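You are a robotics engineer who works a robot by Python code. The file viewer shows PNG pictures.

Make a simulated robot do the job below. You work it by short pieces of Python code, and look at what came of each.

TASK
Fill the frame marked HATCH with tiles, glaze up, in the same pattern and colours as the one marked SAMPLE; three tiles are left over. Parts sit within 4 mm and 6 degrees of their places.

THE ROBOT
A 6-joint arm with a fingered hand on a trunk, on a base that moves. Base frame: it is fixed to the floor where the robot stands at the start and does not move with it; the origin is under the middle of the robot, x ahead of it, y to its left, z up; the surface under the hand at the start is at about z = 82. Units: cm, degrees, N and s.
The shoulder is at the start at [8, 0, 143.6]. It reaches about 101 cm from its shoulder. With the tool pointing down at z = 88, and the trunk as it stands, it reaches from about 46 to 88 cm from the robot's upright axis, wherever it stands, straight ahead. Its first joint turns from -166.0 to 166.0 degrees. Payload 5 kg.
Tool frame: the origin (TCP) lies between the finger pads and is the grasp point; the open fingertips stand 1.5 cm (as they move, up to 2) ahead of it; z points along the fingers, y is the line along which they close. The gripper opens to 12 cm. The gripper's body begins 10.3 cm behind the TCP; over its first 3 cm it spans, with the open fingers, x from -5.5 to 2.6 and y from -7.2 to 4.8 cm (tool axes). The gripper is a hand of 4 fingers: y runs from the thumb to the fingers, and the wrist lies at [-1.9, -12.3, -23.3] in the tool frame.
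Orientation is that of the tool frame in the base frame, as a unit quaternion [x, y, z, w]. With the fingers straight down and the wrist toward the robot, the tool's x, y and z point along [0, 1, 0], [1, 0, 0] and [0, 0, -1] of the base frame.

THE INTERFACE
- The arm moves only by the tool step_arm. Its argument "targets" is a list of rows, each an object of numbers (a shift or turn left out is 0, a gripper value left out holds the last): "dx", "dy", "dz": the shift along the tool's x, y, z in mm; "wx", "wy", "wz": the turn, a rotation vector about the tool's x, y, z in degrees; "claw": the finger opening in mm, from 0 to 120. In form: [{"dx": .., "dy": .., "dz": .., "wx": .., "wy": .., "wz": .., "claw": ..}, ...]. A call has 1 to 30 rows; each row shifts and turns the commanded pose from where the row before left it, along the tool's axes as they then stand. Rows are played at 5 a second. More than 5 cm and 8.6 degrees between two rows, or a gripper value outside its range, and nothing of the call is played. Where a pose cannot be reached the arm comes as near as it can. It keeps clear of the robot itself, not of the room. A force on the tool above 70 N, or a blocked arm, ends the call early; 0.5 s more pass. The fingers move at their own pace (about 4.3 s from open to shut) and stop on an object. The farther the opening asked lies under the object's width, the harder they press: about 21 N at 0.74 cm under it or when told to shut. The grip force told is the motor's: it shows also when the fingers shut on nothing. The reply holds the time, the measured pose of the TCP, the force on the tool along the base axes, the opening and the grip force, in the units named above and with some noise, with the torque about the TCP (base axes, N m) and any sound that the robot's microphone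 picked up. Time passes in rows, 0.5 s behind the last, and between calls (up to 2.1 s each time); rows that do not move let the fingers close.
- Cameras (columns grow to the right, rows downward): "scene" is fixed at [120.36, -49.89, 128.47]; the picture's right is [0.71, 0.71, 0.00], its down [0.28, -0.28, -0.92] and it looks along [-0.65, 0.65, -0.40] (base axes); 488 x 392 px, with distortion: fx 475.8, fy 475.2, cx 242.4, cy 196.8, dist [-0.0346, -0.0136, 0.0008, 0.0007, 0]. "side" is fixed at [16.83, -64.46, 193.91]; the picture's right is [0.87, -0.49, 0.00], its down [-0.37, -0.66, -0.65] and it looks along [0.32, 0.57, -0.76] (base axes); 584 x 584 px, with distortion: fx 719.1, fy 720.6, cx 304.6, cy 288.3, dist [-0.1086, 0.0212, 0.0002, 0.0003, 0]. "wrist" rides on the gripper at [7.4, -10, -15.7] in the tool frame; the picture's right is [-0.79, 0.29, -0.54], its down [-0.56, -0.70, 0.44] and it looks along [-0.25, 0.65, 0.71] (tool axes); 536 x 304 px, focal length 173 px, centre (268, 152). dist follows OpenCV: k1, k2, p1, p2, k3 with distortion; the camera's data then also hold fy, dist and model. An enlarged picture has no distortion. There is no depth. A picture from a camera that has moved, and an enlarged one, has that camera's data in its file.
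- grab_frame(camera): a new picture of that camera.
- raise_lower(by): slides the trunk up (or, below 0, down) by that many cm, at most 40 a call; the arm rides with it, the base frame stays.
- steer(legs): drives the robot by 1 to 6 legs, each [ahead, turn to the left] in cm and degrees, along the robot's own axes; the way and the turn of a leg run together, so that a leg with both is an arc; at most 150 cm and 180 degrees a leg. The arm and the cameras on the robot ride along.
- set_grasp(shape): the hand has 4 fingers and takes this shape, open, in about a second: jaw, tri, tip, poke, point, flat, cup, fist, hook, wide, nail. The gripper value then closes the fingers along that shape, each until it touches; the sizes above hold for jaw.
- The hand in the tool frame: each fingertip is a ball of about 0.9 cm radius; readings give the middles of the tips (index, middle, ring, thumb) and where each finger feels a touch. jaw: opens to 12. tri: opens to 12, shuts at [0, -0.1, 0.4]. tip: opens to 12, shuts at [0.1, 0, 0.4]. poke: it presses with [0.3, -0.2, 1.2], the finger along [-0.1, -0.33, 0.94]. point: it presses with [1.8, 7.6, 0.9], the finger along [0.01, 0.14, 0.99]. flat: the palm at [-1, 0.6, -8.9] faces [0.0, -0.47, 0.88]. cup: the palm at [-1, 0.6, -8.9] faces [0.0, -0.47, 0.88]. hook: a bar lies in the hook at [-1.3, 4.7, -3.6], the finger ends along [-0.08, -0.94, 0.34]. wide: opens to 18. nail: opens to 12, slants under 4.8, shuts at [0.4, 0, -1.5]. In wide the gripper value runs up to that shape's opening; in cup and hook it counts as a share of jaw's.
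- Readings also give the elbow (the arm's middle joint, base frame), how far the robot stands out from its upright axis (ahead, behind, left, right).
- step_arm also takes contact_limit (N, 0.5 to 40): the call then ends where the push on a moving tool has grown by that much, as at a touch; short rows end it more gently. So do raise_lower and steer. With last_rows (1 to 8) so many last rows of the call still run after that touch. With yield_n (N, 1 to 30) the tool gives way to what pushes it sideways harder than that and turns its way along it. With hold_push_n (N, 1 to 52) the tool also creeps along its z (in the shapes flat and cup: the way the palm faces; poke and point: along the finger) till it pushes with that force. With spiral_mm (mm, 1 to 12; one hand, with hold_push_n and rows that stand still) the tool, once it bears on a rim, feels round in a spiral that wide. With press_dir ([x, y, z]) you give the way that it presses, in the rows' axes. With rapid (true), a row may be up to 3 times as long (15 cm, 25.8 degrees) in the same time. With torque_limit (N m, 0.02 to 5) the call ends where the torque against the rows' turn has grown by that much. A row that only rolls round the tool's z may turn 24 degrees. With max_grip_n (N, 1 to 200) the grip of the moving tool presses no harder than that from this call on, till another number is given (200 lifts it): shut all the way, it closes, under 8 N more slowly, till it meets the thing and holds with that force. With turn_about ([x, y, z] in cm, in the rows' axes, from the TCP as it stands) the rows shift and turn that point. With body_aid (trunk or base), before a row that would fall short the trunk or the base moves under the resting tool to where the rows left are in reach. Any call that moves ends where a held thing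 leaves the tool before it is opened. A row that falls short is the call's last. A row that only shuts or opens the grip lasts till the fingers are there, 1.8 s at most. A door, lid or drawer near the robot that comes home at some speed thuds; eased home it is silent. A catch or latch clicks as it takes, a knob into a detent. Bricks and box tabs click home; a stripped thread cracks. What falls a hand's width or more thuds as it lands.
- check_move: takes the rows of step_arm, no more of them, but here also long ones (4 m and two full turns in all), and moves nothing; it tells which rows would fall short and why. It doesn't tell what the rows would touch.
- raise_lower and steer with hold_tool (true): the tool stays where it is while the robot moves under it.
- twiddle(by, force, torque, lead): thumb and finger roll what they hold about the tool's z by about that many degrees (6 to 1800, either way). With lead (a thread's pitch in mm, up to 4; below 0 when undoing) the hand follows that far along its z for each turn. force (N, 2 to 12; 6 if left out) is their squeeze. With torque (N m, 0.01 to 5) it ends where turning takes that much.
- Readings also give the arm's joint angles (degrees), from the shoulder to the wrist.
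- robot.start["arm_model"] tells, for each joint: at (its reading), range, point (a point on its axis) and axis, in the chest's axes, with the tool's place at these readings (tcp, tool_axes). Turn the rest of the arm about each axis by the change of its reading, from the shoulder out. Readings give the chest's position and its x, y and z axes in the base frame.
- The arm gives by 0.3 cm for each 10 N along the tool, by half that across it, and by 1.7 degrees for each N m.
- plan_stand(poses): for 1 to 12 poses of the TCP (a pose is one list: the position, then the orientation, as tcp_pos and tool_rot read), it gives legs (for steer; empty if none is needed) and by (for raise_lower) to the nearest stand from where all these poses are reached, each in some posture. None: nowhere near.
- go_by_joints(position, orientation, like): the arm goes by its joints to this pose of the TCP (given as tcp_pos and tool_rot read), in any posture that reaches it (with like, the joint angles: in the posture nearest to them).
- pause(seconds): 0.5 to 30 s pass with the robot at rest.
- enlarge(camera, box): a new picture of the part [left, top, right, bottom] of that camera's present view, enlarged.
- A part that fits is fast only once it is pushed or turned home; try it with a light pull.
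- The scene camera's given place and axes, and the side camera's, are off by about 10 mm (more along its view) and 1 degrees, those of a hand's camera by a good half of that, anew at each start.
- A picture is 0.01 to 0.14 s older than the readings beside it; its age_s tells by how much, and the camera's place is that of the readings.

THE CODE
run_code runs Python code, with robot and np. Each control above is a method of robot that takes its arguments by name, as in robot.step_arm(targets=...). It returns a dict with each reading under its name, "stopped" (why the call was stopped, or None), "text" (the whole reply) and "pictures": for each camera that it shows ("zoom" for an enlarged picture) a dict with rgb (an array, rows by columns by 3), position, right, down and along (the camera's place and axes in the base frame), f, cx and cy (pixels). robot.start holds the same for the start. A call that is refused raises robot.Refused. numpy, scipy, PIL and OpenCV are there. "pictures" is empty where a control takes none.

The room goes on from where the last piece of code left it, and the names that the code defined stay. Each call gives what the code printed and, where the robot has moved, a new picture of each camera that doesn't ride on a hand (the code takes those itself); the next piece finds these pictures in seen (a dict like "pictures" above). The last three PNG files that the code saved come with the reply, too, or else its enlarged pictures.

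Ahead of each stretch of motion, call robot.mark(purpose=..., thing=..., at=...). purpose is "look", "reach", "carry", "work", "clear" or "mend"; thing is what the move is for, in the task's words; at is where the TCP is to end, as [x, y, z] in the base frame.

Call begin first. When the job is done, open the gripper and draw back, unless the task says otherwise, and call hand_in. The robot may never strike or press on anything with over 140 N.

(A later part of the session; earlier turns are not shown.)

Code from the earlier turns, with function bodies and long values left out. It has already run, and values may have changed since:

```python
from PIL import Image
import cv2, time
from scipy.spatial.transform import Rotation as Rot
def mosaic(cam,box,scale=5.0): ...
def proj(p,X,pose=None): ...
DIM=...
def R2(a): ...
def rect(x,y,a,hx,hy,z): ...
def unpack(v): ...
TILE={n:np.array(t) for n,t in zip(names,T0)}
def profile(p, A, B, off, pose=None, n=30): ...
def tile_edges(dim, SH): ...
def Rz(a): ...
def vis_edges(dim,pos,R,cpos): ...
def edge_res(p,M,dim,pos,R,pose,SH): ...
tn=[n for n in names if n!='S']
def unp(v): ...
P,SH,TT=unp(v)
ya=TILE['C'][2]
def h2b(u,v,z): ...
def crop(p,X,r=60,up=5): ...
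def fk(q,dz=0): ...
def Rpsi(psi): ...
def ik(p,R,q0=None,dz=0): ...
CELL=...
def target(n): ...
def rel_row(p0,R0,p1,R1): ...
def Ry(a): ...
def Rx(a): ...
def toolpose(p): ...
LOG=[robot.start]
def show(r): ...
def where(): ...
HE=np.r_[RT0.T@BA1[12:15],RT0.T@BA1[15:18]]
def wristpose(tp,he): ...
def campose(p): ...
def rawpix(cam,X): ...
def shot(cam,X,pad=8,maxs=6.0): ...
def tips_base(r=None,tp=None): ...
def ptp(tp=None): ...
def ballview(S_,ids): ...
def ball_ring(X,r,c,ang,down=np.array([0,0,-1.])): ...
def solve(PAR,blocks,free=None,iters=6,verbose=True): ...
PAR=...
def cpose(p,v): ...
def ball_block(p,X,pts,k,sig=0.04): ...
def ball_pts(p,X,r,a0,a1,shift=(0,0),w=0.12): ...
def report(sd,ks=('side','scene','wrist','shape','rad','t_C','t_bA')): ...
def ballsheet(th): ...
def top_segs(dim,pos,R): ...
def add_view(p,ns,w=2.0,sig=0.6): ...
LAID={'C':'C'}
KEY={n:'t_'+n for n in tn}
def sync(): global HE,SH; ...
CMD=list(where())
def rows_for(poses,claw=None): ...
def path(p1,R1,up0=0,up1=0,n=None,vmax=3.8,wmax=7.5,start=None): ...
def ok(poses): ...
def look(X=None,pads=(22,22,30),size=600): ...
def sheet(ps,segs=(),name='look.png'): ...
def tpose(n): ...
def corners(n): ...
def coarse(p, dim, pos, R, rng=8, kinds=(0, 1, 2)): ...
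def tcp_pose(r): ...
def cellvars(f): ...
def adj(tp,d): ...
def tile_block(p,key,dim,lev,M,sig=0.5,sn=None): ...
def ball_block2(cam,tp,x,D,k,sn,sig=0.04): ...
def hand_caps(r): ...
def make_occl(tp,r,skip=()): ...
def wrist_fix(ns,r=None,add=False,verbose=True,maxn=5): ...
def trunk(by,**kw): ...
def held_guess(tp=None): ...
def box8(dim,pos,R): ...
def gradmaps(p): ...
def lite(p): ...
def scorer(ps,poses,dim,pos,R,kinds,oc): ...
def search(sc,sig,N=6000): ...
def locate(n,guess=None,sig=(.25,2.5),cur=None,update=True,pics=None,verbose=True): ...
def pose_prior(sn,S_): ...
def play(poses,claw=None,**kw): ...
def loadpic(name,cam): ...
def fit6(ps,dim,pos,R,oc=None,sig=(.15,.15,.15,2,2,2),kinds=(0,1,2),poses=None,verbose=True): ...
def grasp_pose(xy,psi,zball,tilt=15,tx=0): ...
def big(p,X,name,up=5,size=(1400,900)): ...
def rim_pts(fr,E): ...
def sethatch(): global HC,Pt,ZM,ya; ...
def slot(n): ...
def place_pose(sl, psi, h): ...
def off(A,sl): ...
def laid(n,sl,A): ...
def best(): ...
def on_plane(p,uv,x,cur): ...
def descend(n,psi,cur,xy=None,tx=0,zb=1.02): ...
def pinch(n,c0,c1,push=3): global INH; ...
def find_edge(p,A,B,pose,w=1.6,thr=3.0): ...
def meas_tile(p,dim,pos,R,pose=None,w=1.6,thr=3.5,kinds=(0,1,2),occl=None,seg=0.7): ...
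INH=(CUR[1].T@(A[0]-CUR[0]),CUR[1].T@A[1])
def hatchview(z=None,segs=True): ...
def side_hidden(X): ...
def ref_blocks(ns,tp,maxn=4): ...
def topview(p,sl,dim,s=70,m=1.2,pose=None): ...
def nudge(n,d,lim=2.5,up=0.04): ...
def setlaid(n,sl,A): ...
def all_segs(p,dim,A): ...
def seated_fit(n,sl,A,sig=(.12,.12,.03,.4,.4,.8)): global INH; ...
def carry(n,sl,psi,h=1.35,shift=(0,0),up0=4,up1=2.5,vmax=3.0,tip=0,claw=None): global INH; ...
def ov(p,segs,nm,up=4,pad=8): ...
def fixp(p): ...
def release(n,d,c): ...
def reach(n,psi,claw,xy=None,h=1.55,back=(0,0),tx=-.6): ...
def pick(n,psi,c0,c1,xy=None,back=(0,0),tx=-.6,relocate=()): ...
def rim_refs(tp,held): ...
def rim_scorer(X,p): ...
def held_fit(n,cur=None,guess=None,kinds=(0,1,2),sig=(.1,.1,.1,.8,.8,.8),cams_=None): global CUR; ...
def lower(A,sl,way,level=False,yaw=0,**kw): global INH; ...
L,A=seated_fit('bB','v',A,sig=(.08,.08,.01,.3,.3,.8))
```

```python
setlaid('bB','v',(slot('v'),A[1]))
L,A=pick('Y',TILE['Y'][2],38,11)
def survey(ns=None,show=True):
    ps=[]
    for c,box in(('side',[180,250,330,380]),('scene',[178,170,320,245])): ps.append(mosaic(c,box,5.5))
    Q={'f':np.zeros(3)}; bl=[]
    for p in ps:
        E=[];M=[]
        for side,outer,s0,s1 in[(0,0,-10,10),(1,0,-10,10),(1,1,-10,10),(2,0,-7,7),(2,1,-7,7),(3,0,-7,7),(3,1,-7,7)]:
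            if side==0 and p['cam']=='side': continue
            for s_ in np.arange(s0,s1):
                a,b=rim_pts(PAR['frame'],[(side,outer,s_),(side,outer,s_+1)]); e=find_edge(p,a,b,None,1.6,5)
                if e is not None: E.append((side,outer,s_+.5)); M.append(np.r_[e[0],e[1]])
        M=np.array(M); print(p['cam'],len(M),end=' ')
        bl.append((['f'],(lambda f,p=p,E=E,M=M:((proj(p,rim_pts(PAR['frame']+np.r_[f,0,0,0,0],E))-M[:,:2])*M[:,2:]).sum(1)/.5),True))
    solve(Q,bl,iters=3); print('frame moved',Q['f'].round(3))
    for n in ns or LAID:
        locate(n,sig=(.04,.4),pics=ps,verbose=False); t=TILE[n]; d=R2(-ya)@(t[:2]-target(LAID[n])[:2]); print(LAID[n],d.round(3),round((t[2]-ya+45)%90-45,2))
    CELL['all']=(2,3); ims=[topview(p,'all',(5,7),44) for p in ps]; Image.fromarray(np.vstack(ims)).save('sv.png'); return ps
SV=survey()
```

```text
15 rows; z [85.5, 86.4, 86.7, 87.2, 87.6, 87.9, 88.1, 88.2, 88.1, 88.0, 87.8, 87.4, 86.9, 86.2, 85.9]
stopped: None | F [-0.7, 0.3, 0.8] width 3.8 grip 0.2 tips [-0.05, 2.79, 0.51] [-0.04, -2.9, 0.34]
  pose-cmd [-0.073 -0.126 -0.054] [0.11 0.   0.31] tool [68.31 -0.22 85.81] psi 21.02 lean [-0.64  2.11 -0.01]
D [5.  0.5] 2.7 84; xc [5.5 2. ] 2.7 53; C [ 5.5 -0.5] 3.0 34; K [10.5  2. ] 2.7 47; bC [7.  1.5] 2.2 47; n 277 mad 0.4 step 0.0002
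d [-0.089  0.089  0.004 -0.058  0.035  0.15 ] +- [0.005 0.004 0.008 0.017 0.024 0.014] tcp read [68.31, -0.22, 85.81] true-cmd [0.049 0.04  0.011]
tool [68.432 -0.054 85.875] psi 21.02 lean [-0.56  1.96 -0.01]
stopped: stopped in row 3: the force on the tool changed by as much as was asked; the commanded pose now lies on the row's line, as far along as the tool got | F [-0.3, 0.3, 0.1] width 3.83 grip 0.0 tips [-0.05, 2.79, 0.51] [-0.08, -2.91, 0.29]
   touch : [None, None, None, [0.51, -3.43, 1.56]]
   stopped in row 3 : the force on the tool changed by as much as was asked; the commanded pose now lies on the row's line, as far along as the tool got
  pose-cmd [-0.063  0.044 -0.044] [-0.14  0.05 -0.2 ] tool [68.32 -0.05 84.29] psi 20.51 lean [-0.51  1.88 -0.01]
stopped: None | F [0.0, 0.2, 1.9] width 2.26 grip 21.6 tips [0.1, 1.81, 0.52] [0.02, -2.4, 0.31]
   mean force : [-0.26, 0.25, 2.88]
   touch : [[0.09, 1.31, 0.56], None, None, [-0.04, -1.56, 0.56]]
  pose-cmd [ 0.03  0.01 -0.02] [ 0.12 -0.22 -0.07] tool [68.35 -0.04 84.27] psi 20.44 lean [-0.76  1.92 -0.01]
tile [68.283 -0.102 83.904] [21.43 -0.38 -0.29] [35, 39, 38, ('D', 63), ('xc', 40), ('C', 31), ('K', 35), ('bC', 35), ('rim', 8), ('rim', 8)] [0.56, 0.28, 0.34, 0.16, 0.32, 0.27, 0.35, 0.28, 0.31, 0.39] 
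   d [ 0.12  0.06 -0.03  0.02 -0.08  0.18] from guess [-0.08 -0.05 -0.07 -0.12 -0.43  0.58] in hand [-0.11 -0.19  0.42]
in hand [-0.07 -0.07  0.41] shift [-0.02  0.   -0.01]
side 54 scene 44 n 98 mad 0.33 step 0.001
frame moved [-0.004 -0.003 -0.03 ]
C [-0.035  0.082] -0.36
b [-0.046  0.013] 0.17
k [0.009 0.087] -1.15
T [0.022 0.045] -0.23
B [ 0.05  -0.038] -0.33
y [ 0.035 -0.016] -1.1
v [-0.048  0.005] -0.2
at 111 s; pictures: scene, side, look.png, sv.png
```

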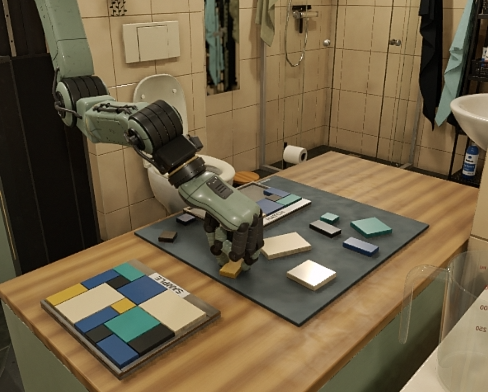

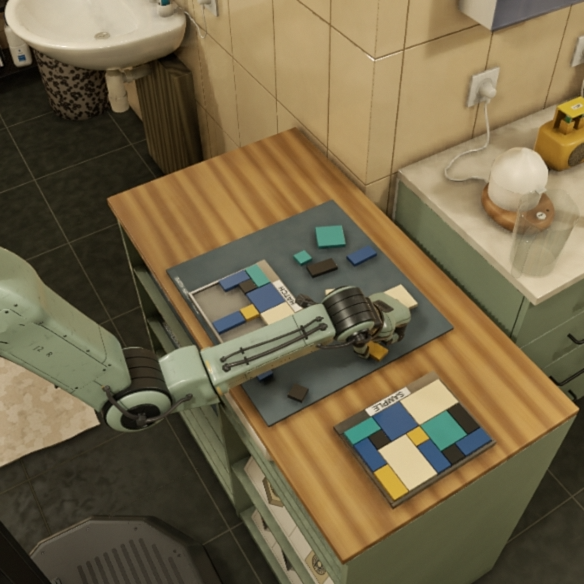

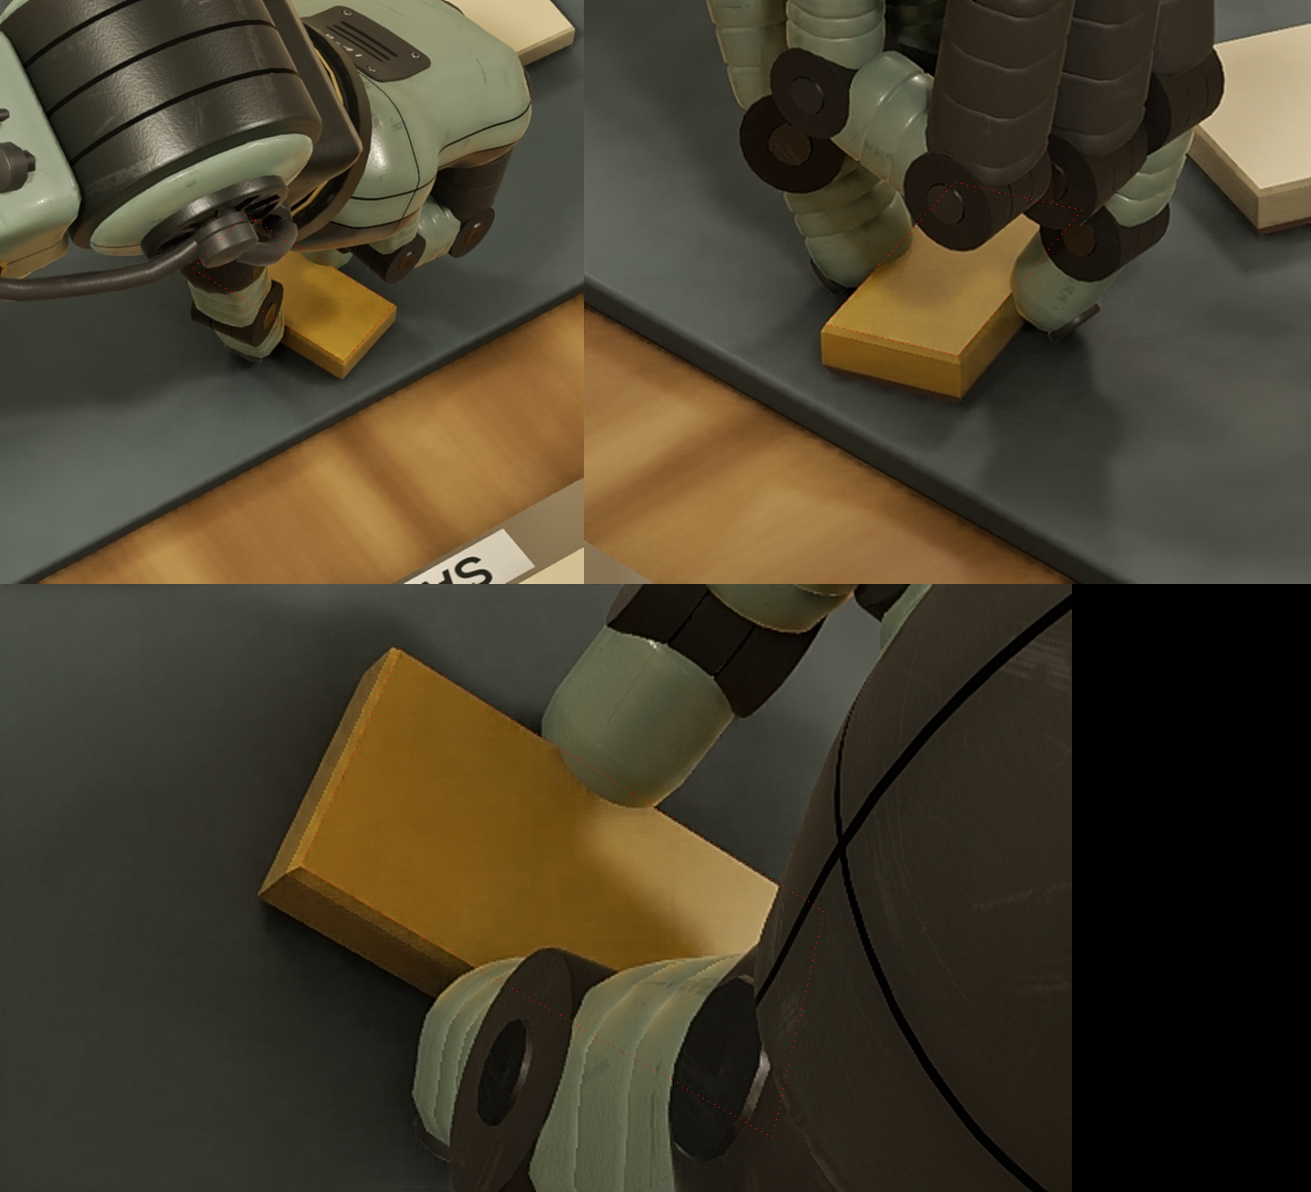

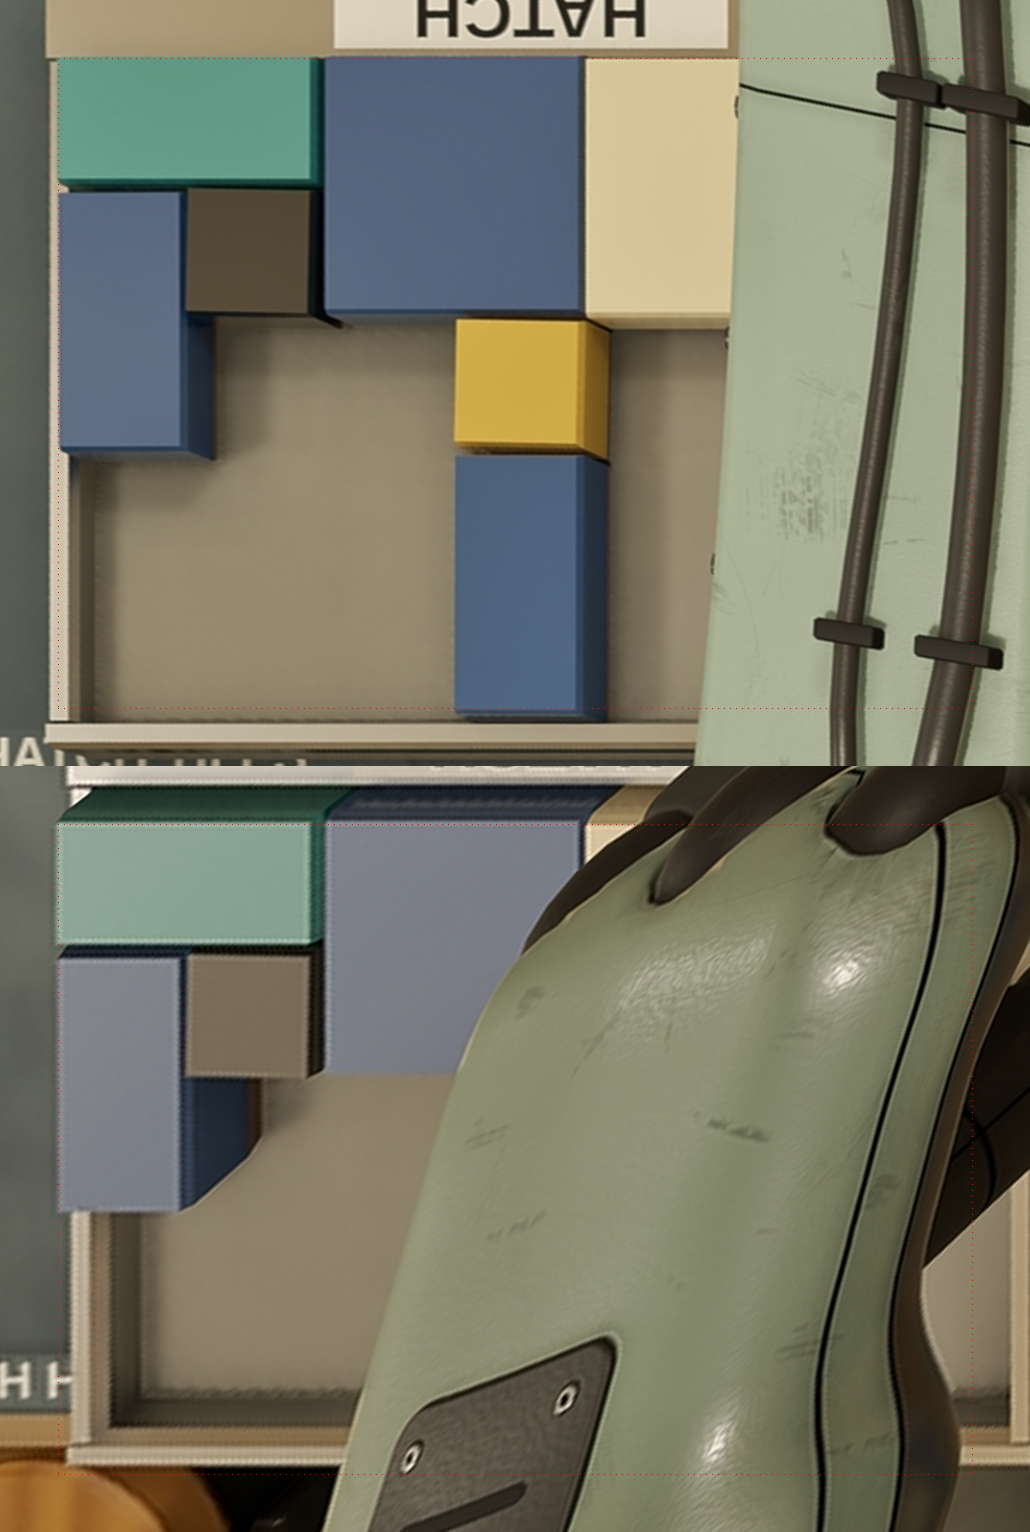

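```python
KEY['C']='t_C'; TILE['C']=PAR['t_C']
L,A=carry('Y','Y',91,h=1.55,shift=(-.08,-.08),tip=-4.5,up0=5)
```

```text
20 rows; z [84.5, 84.7, 85.2, 85.5, 86.2, 87.0, 87.6, 88.1, 88.4, 88.6, 88.6, 88.7, 88.6, 88.5, 88.3, 88.0, 87.6, 87.2, 86.8, 86.5]
stopped: None | F [0.2, -0.4, -0.9] width 2.25 grip 20.5 tips [0.1, 1.81, 0.52] [0.02, -2.4, 0.31]
   touch : [[0.11, 1.15, 0.63], None, None, [0.03, -1.62, 0.63]]
  pose-cmd [-0.259 -0.124 -0.014] [-0.16  0.33  0.05] tool [46.85 27.46 86.5 ] psi 90.59 lean [-4.6  2.5 -0.1]
tile [46.997 27.245 86.125] [91.96 -5.88  0.89] [43, 37, ('bB', 27), ('xt', 20), ('rim', 6), ('rim', 8)] [0.26, 0.14, 0.17, 0.1, 1.24, 1.29] 
   d [-0.09  0.01  0.   -0.04 -0.03 -0.02] from guess [ 0.   -0.02 -0.06  1.53  0.67  0.41] in hand [-0.12 -0.22  0.47]
off from seat [-0.298 -0.261  1.601] turn 0.29 slope x,y (deg) [-1.09  5.83]
at 115 s; pictures: scene, side, look.png
```

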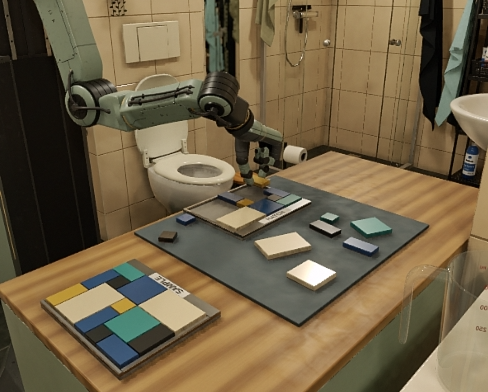

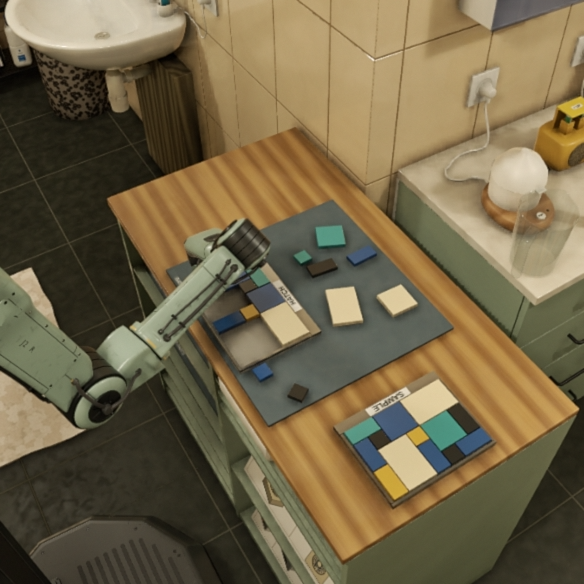

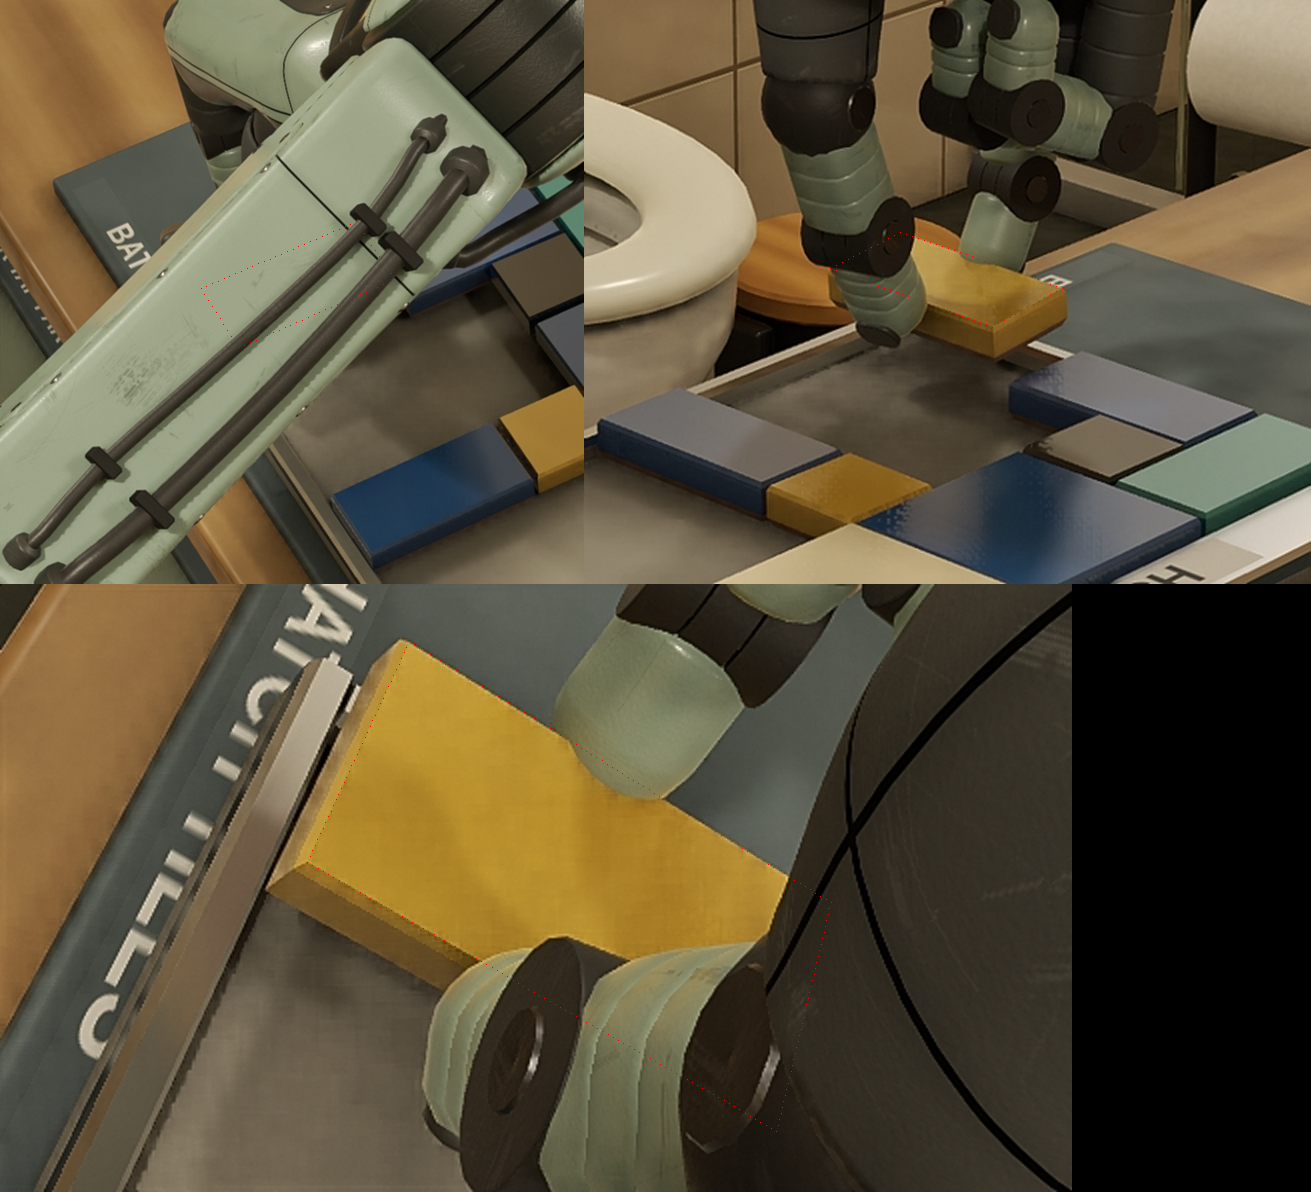

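```python
r=lower(A,'Y',[(-.08,-.1,1.25),(-.08,-.08,.65),(.14,-.08,.56),(.08,-.06,.4),(.06,-.05,.26)],level=.35,yaw=.3,contact_limit=4)
L,A=held_fit('Y'); off(A,'Y'); sheet(L,top_segs(DIM['Y'],*A))
```

```text
off from seat [-0.298 -0.261  1.601] turn 0.29 slope x,y (deg) [-1.09  5.83]
stopped: None | F [0.4, 0.2, -0.7] width 2.25 grip 21.1 tips [0.1, 1.81, 0.52] [0.02, -2.4, 0.31]
   touch : [[0.19, 1.24, 0.63], None, None, [0.06, -1.63, 0.63]]
  pose-cmd [-0.007 -0.001 -0.044] [ 0.36 -0.17 -0.05] tool [47.24 27.66 85.22] psi 90.64 lean [-2.87  1.93 -0.05]
tile [47.166 27.468 84.789] [91.75 -4.24  0.01] [30, 33, ('bB', 26), ('xt', 19), ('rim', 8), ('rim', 4)] [0.24, 0.21, 0.2, 0.13, 0.22, 0.24] 
   d [-0.03 -0.13  0.11 -0.04 -0.11 -0.  ] from guess [-0.25 -0.01 -0.01  0.02 -0.36 -0.28] in hand [ 0.14 -0.23  0.46]
off from seat [-0.123 -0.043  0.265] turn 0.08 slope x,y (deg) [-0.14  4.23]
at 117 s; pictures: scene, side, look.png
```

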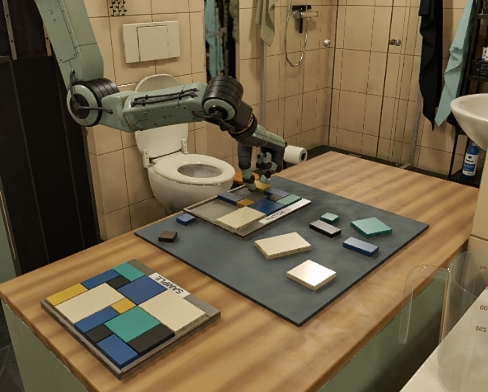

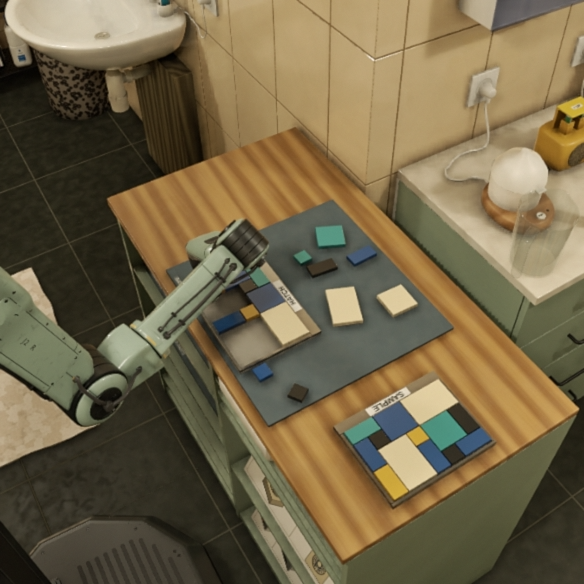

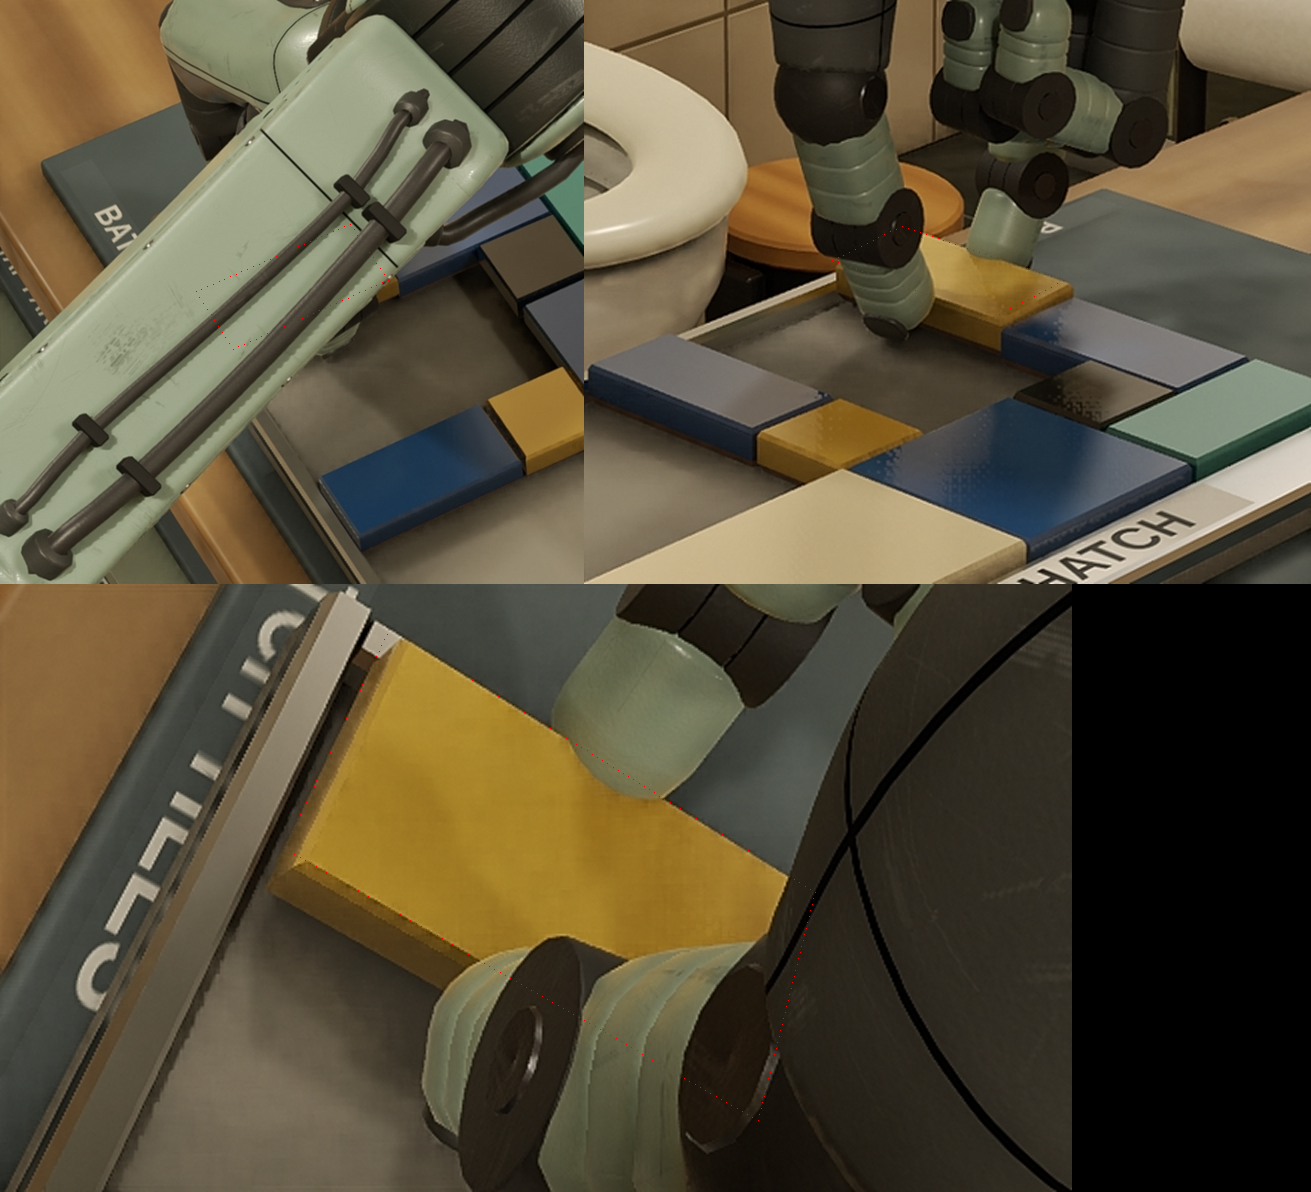

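```python
r=release('Y',(-.04,0.02,-.07),35)
L,A=seated_fit('Y','Y',A,sig=(.08,.1,.004,.3,.3,.8))
```

```text
stopped: None | F [-0.7, -0.3, -0.4] width 3.82 grip 0.0 tips [0.05, 2.66, 0.54] [-0.05, -2.81, 0.3]
   mean force : [-0.04, -0.12, 0.1]
  pose-cmd [ 0.003 -0.02   0.026] [ 0.36 -0.17 -0.05] tool [47.21 27.66 85.22] psi 90.64 lean [-2.87  1.93 -0.05]
tile [47.212 27.425 84.517] [91.61 -0.28  0.93] [33, 33, ('bB', 26), ('xt', 20), ('rim', 5), ('rim', 4)] [0.34, 0.35, 0.24, 0.16, 0.1, 0.31] 
   d [ 0.02 -0.07  0.06 -0.01 -0.04 -0.02] from guess [-0.07 -0.09 -0.01  0.26  0.94 -0.06] in hand [ 0.01 -0.21  0.62]
off from seat [-0.077 -0.087 -0.008] turn -0.06 slope x,y (deg) [-0.94  0.26]
at 119 s; pictures: scene, side, tv.png, look.png
```

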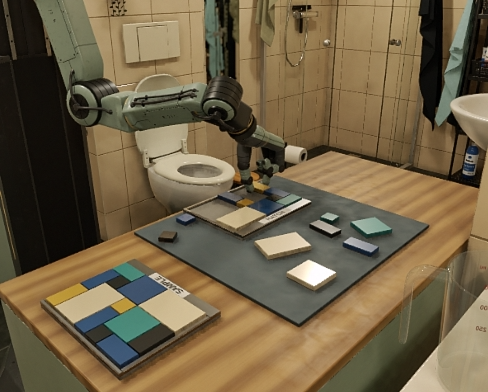

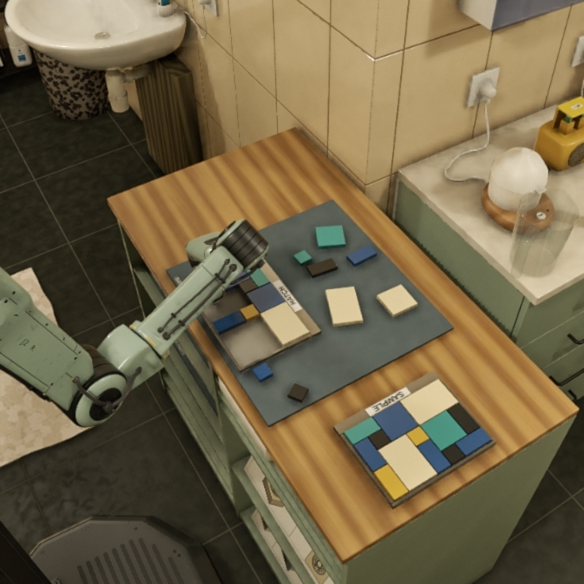

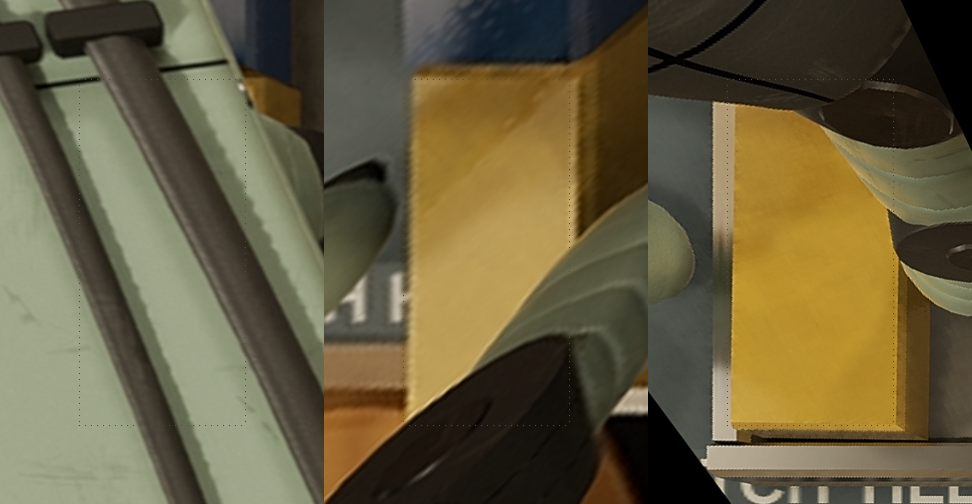

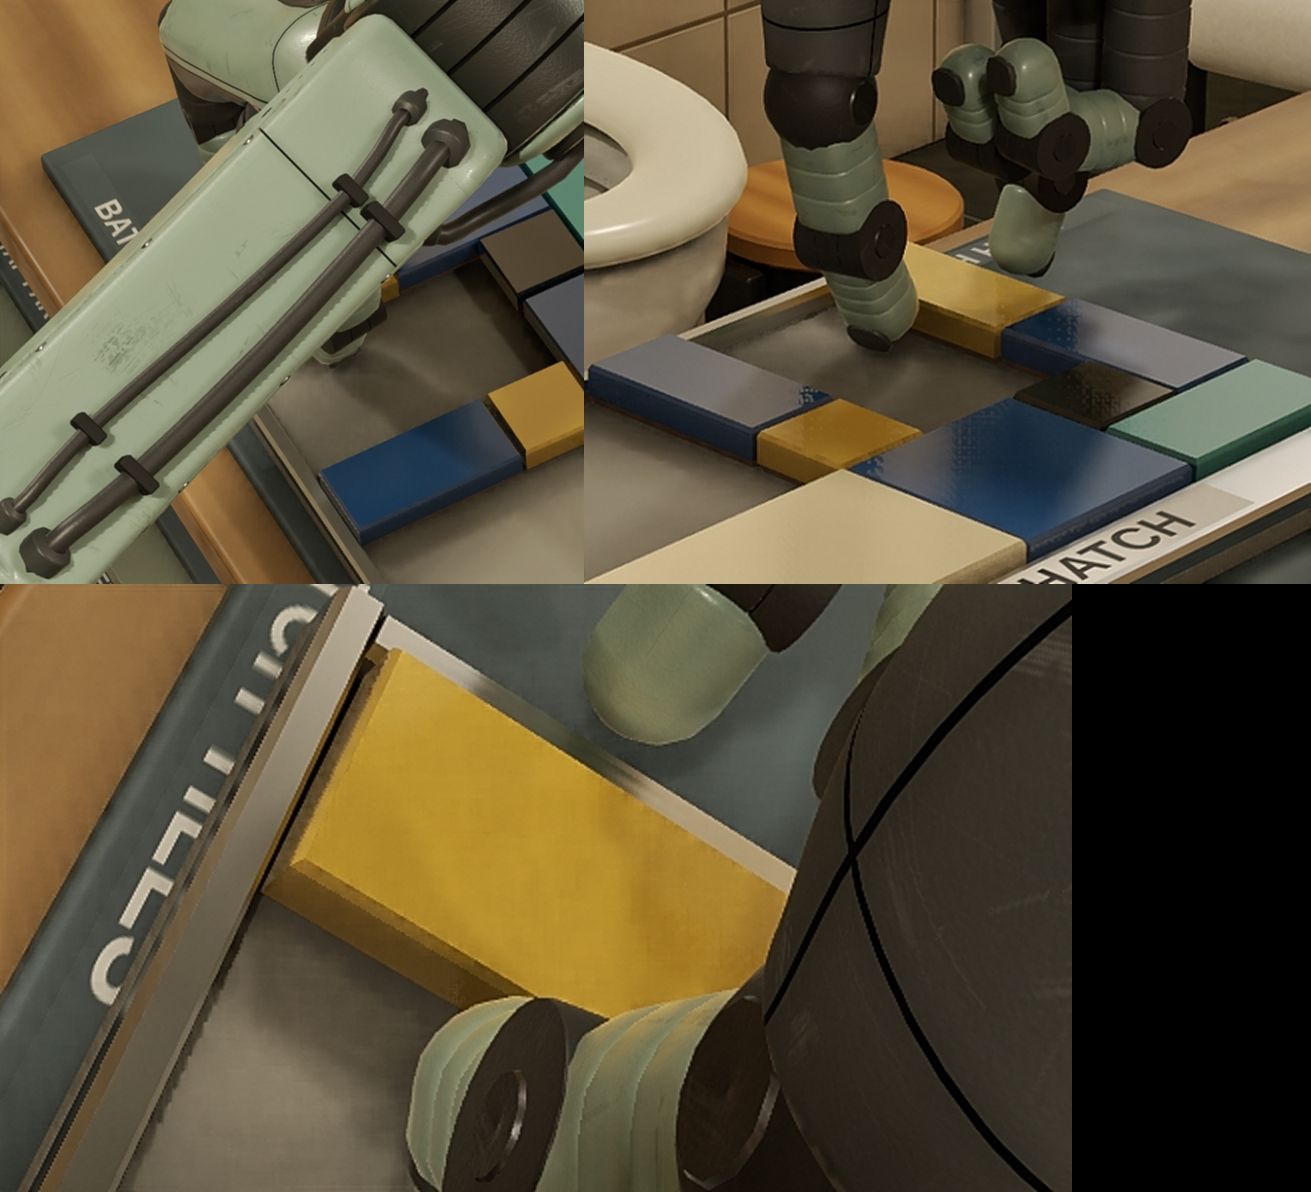

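```python
r=nudge('Y',(0,.55),up=0)
L,A=seated_fit('Y','Y',A,sig=(.06,.06,.004,.2,.2,.5))
```

```text
stopped: None | F [-1.0, -0.5, 1.1] width 3.8 grip 0.0 tips [0.04, 2.73, 0.52] [-0.05, -2.81, 0.3]
   touch : [None, None, None, [-0.01, -1.97, 0.67]]
  pose-cmd [ 0.137 -0.033 -0.029] [-0.13 -0.09 -0.17] tool [47.36 28.12 85.12] psi 90.53 lean [-2.76  1.82 -0.04]
tile [47.235 27.576 84.515] [92.15 -0.15  0.69] [31, 30, ('xt', 20), ('rim', 8), ('rim', 7)] [0.35, 0.36, 0.17, 0.27, 0.4] 
   d [ 0.03  0.    0.01 -0.04 -0.1  -0.06] from guess [-0.05  0.06 -0.01  0.13  0.7   0.48] in hand [ 0.08 -0.59  0.58]
off from seat [-0.05   0.063 -0.009] turn 0.48 slope x,y (deg) [-0.7   0.13]
at 120 s; pictures: scene, side, tv.png, look.png
```

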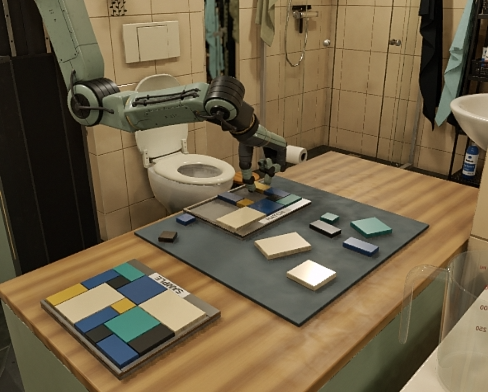

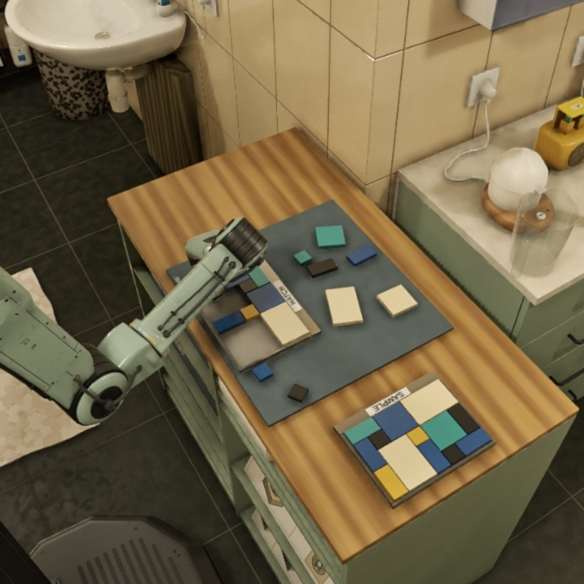

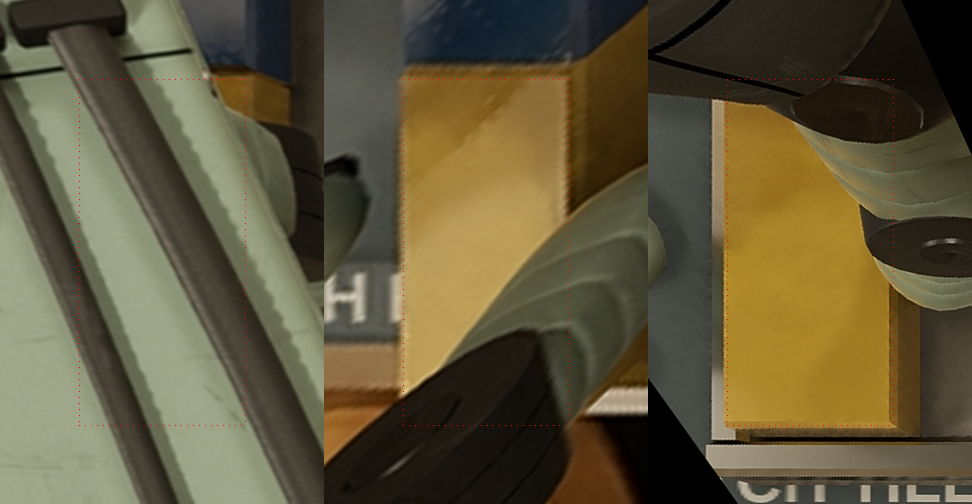

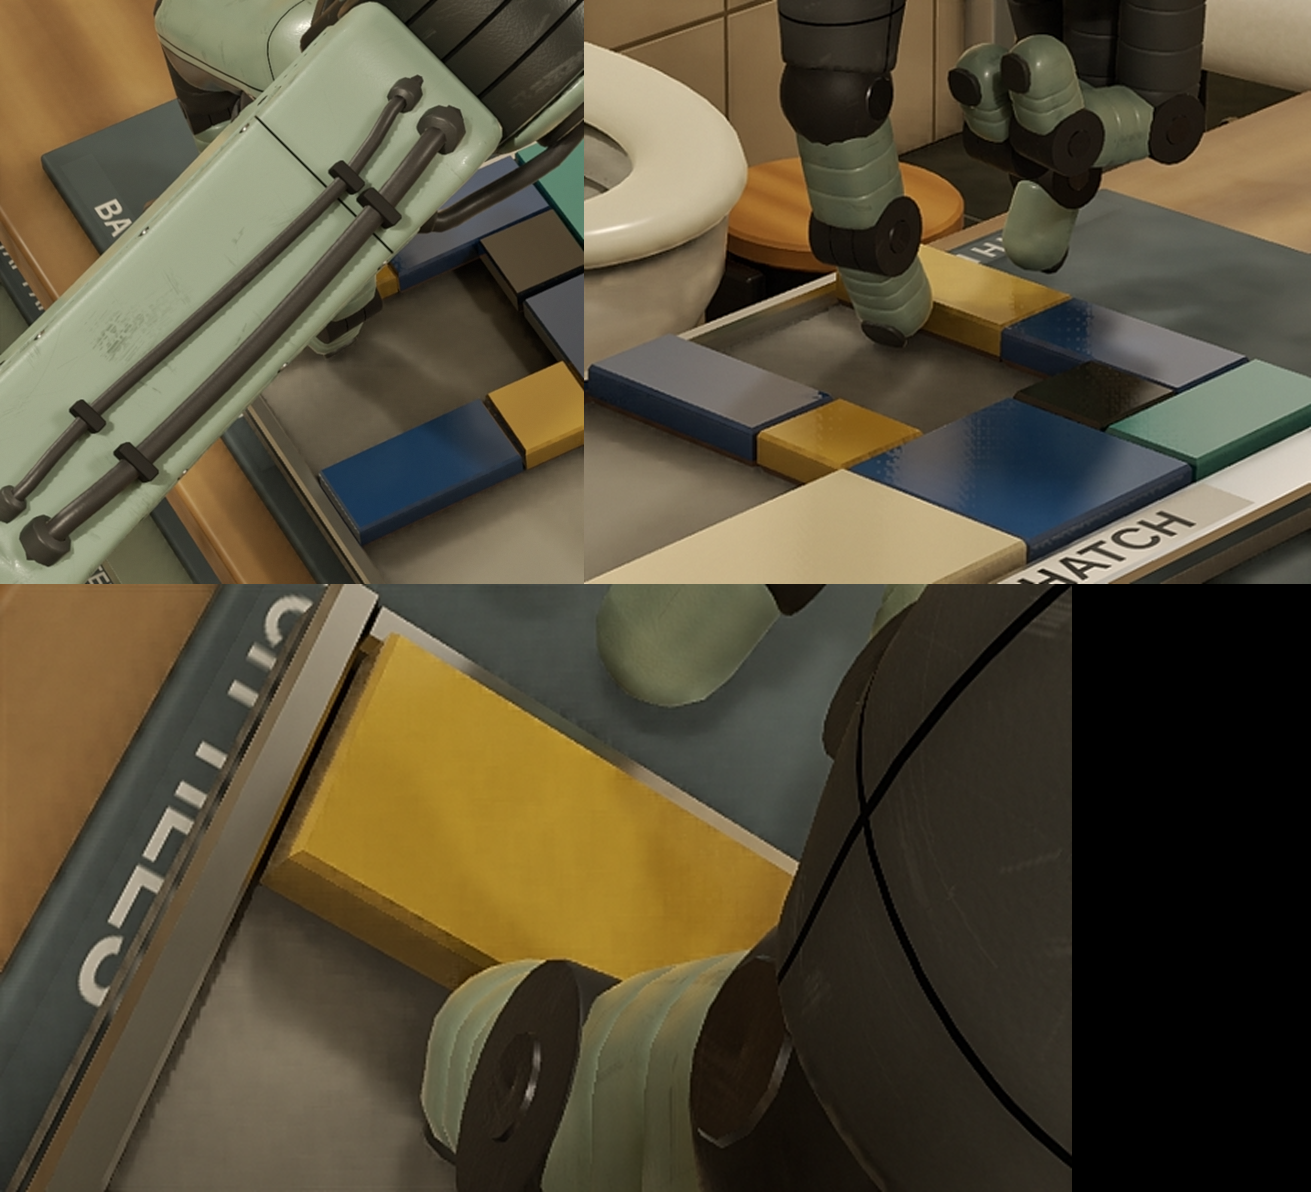

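```python
setlaid('Y','Y',(slot('Y')+[0.05,0.03,0],Rz(90+ya)))
L,A=pick('D',TILE['D'][2],68,41,back=(0,-.35))
SV=survey([n for n in LAID if n!='C'])
```

```text
24 rows; z [85.3, 85.8, 86.6, 86.8, 87.1, 87.4, 87.7, 87.9, 88.1, 88.2, 88.3, 88.3, 88.3, 88.3, 88.2, 88.1, 87.9, 87.7, 87.5, 87.1, 86.8, 86.4, 86.0, 85.9]
stopped: None | F [-0.5, -0.9, -0.2] width 6.64 grip 0.1 tips [-0.03, 4.31, 0.54] [-0.04, -4.36, 0.29]
  pose-cmd [ 0.057  0.126 -0.144] [0.27 0.09 0.15] tool [69.46 11.36 85.72] psi -20.78 lean [-0.42  2.22 -0.01]
K [-2.5 -1. ] 2.2 39; bC [-4. -1.] 2.7 24; xt [-2.5 -3. ] 2.6 28; G [-1. -2.] 2.4 64; n 167 mad 0.54 step 0.0003
d [-0.04  -0.045  0.143 -0.339  0.159  0.025] +- [0.006 0.003 0.013 0.034 0.04  0.019] tcp read [69.46, 11.36, 85.72] true-cmd [0.043 0.195 0.015]
tool [69.446 11.429 85.879] psi -20.83 lean [-0.43  2.11 -0.01]
stopped: None | F [0.5, 1.1, 2.0] width 6.67 grip 0.0 tips [-0.03, 4.31, 0.54] [-0.04, -4.36, 0.29]
   touch : [None, None, None, [0.47, -4.96, 1.43]]
  pose-cmd [-0.053 -0.144  0.006] [-0.02 -0.1   0.3 ] tool [69.35 11.09 84.32] psi -20.63 lean [-0.7   2.02 -0.01]
stopped: None | F [-2.2, 2.2, 4.7] width 5.15 grip 21.1 tips [-0.05, 3.47, 0.41] [0.01, -3.79, 0.25]
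   mean force : [-1.09, 0.67, 2.96]
   touch : [[0.06, 2.75, 0.58], None, None, [0.0, -3.09, 0.6]]
  pose-cmd [-0.283 -0.174  0.056] [ 0.05 -0.2   0.3 ] tool [69.12 11.06 84.37] psi -20.63 lean [-0.77  2.12 -0.01]
tile [69.201 11.368 83.911] [-20.5    0.04   0.1 ] [75, 84, 62, ('K', 34), ('bC', 20), ('xt', 20), ('G', 48)] [0.32, 0.27, 0.41, 0.26, 0.55, 0.48, 0.13] 
   d [-0.05  0.04 -0.07 -0.13  0.01  0.01] from guess [-0.2  -0.01  0.03  0.28 -0.03  0.45] in hand [ 0.08 -0.16  0.41]
in hand [ 0.2  -0.13  0.48] shift [-0.14  0.09 -0.  ]
side 48 scene 61 n 109 mad 0.24 step 0.0
frame moved [-0.003 -0.001  0.01 ]
Traceback (most recent call last):
  File "code74", line 4, in <module>
    SV=survey([n for n in LAID if n!='C'])
  File "code69", line 19, in survey
    locate(n,sig=(.04,.4),pics=ps,verbose=False); t=TILE[n]; d=R2(-ya)@(t[:2]-target(LAID[n])[:2]); print(LAID[n],d.round(3),round((t[2]-ya+45)%90-45,2))
    ~~~~~~^^^^^^^^^^^^^^^^^^^^^^^^^^^^^^^^^^^^^^
  File "code23", line 41, in locate
    bl=[tile_block(p,key,dim,lev,M) for p,M in zip(ps,Ms) if len(M)]; sd=solve(PAR,bl,free=[key],iters=3,verbose=False)
                                                                         ~~~~~^^^^^^^^^^^^^^^^^^^^^^^^^^^^^^^^^^^^^^^^^
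  File "code16", line 19, in solve
    sd=np.sqrt(np.diag(np.linalg.inv(Hh))); allr=np.concatenate(allr)
                                                 ~~~~~~~~~~~~~~^^^^^^
ValueError: need at least one array to concatenate
at 128 s; pictures: scene, side, look.png
```

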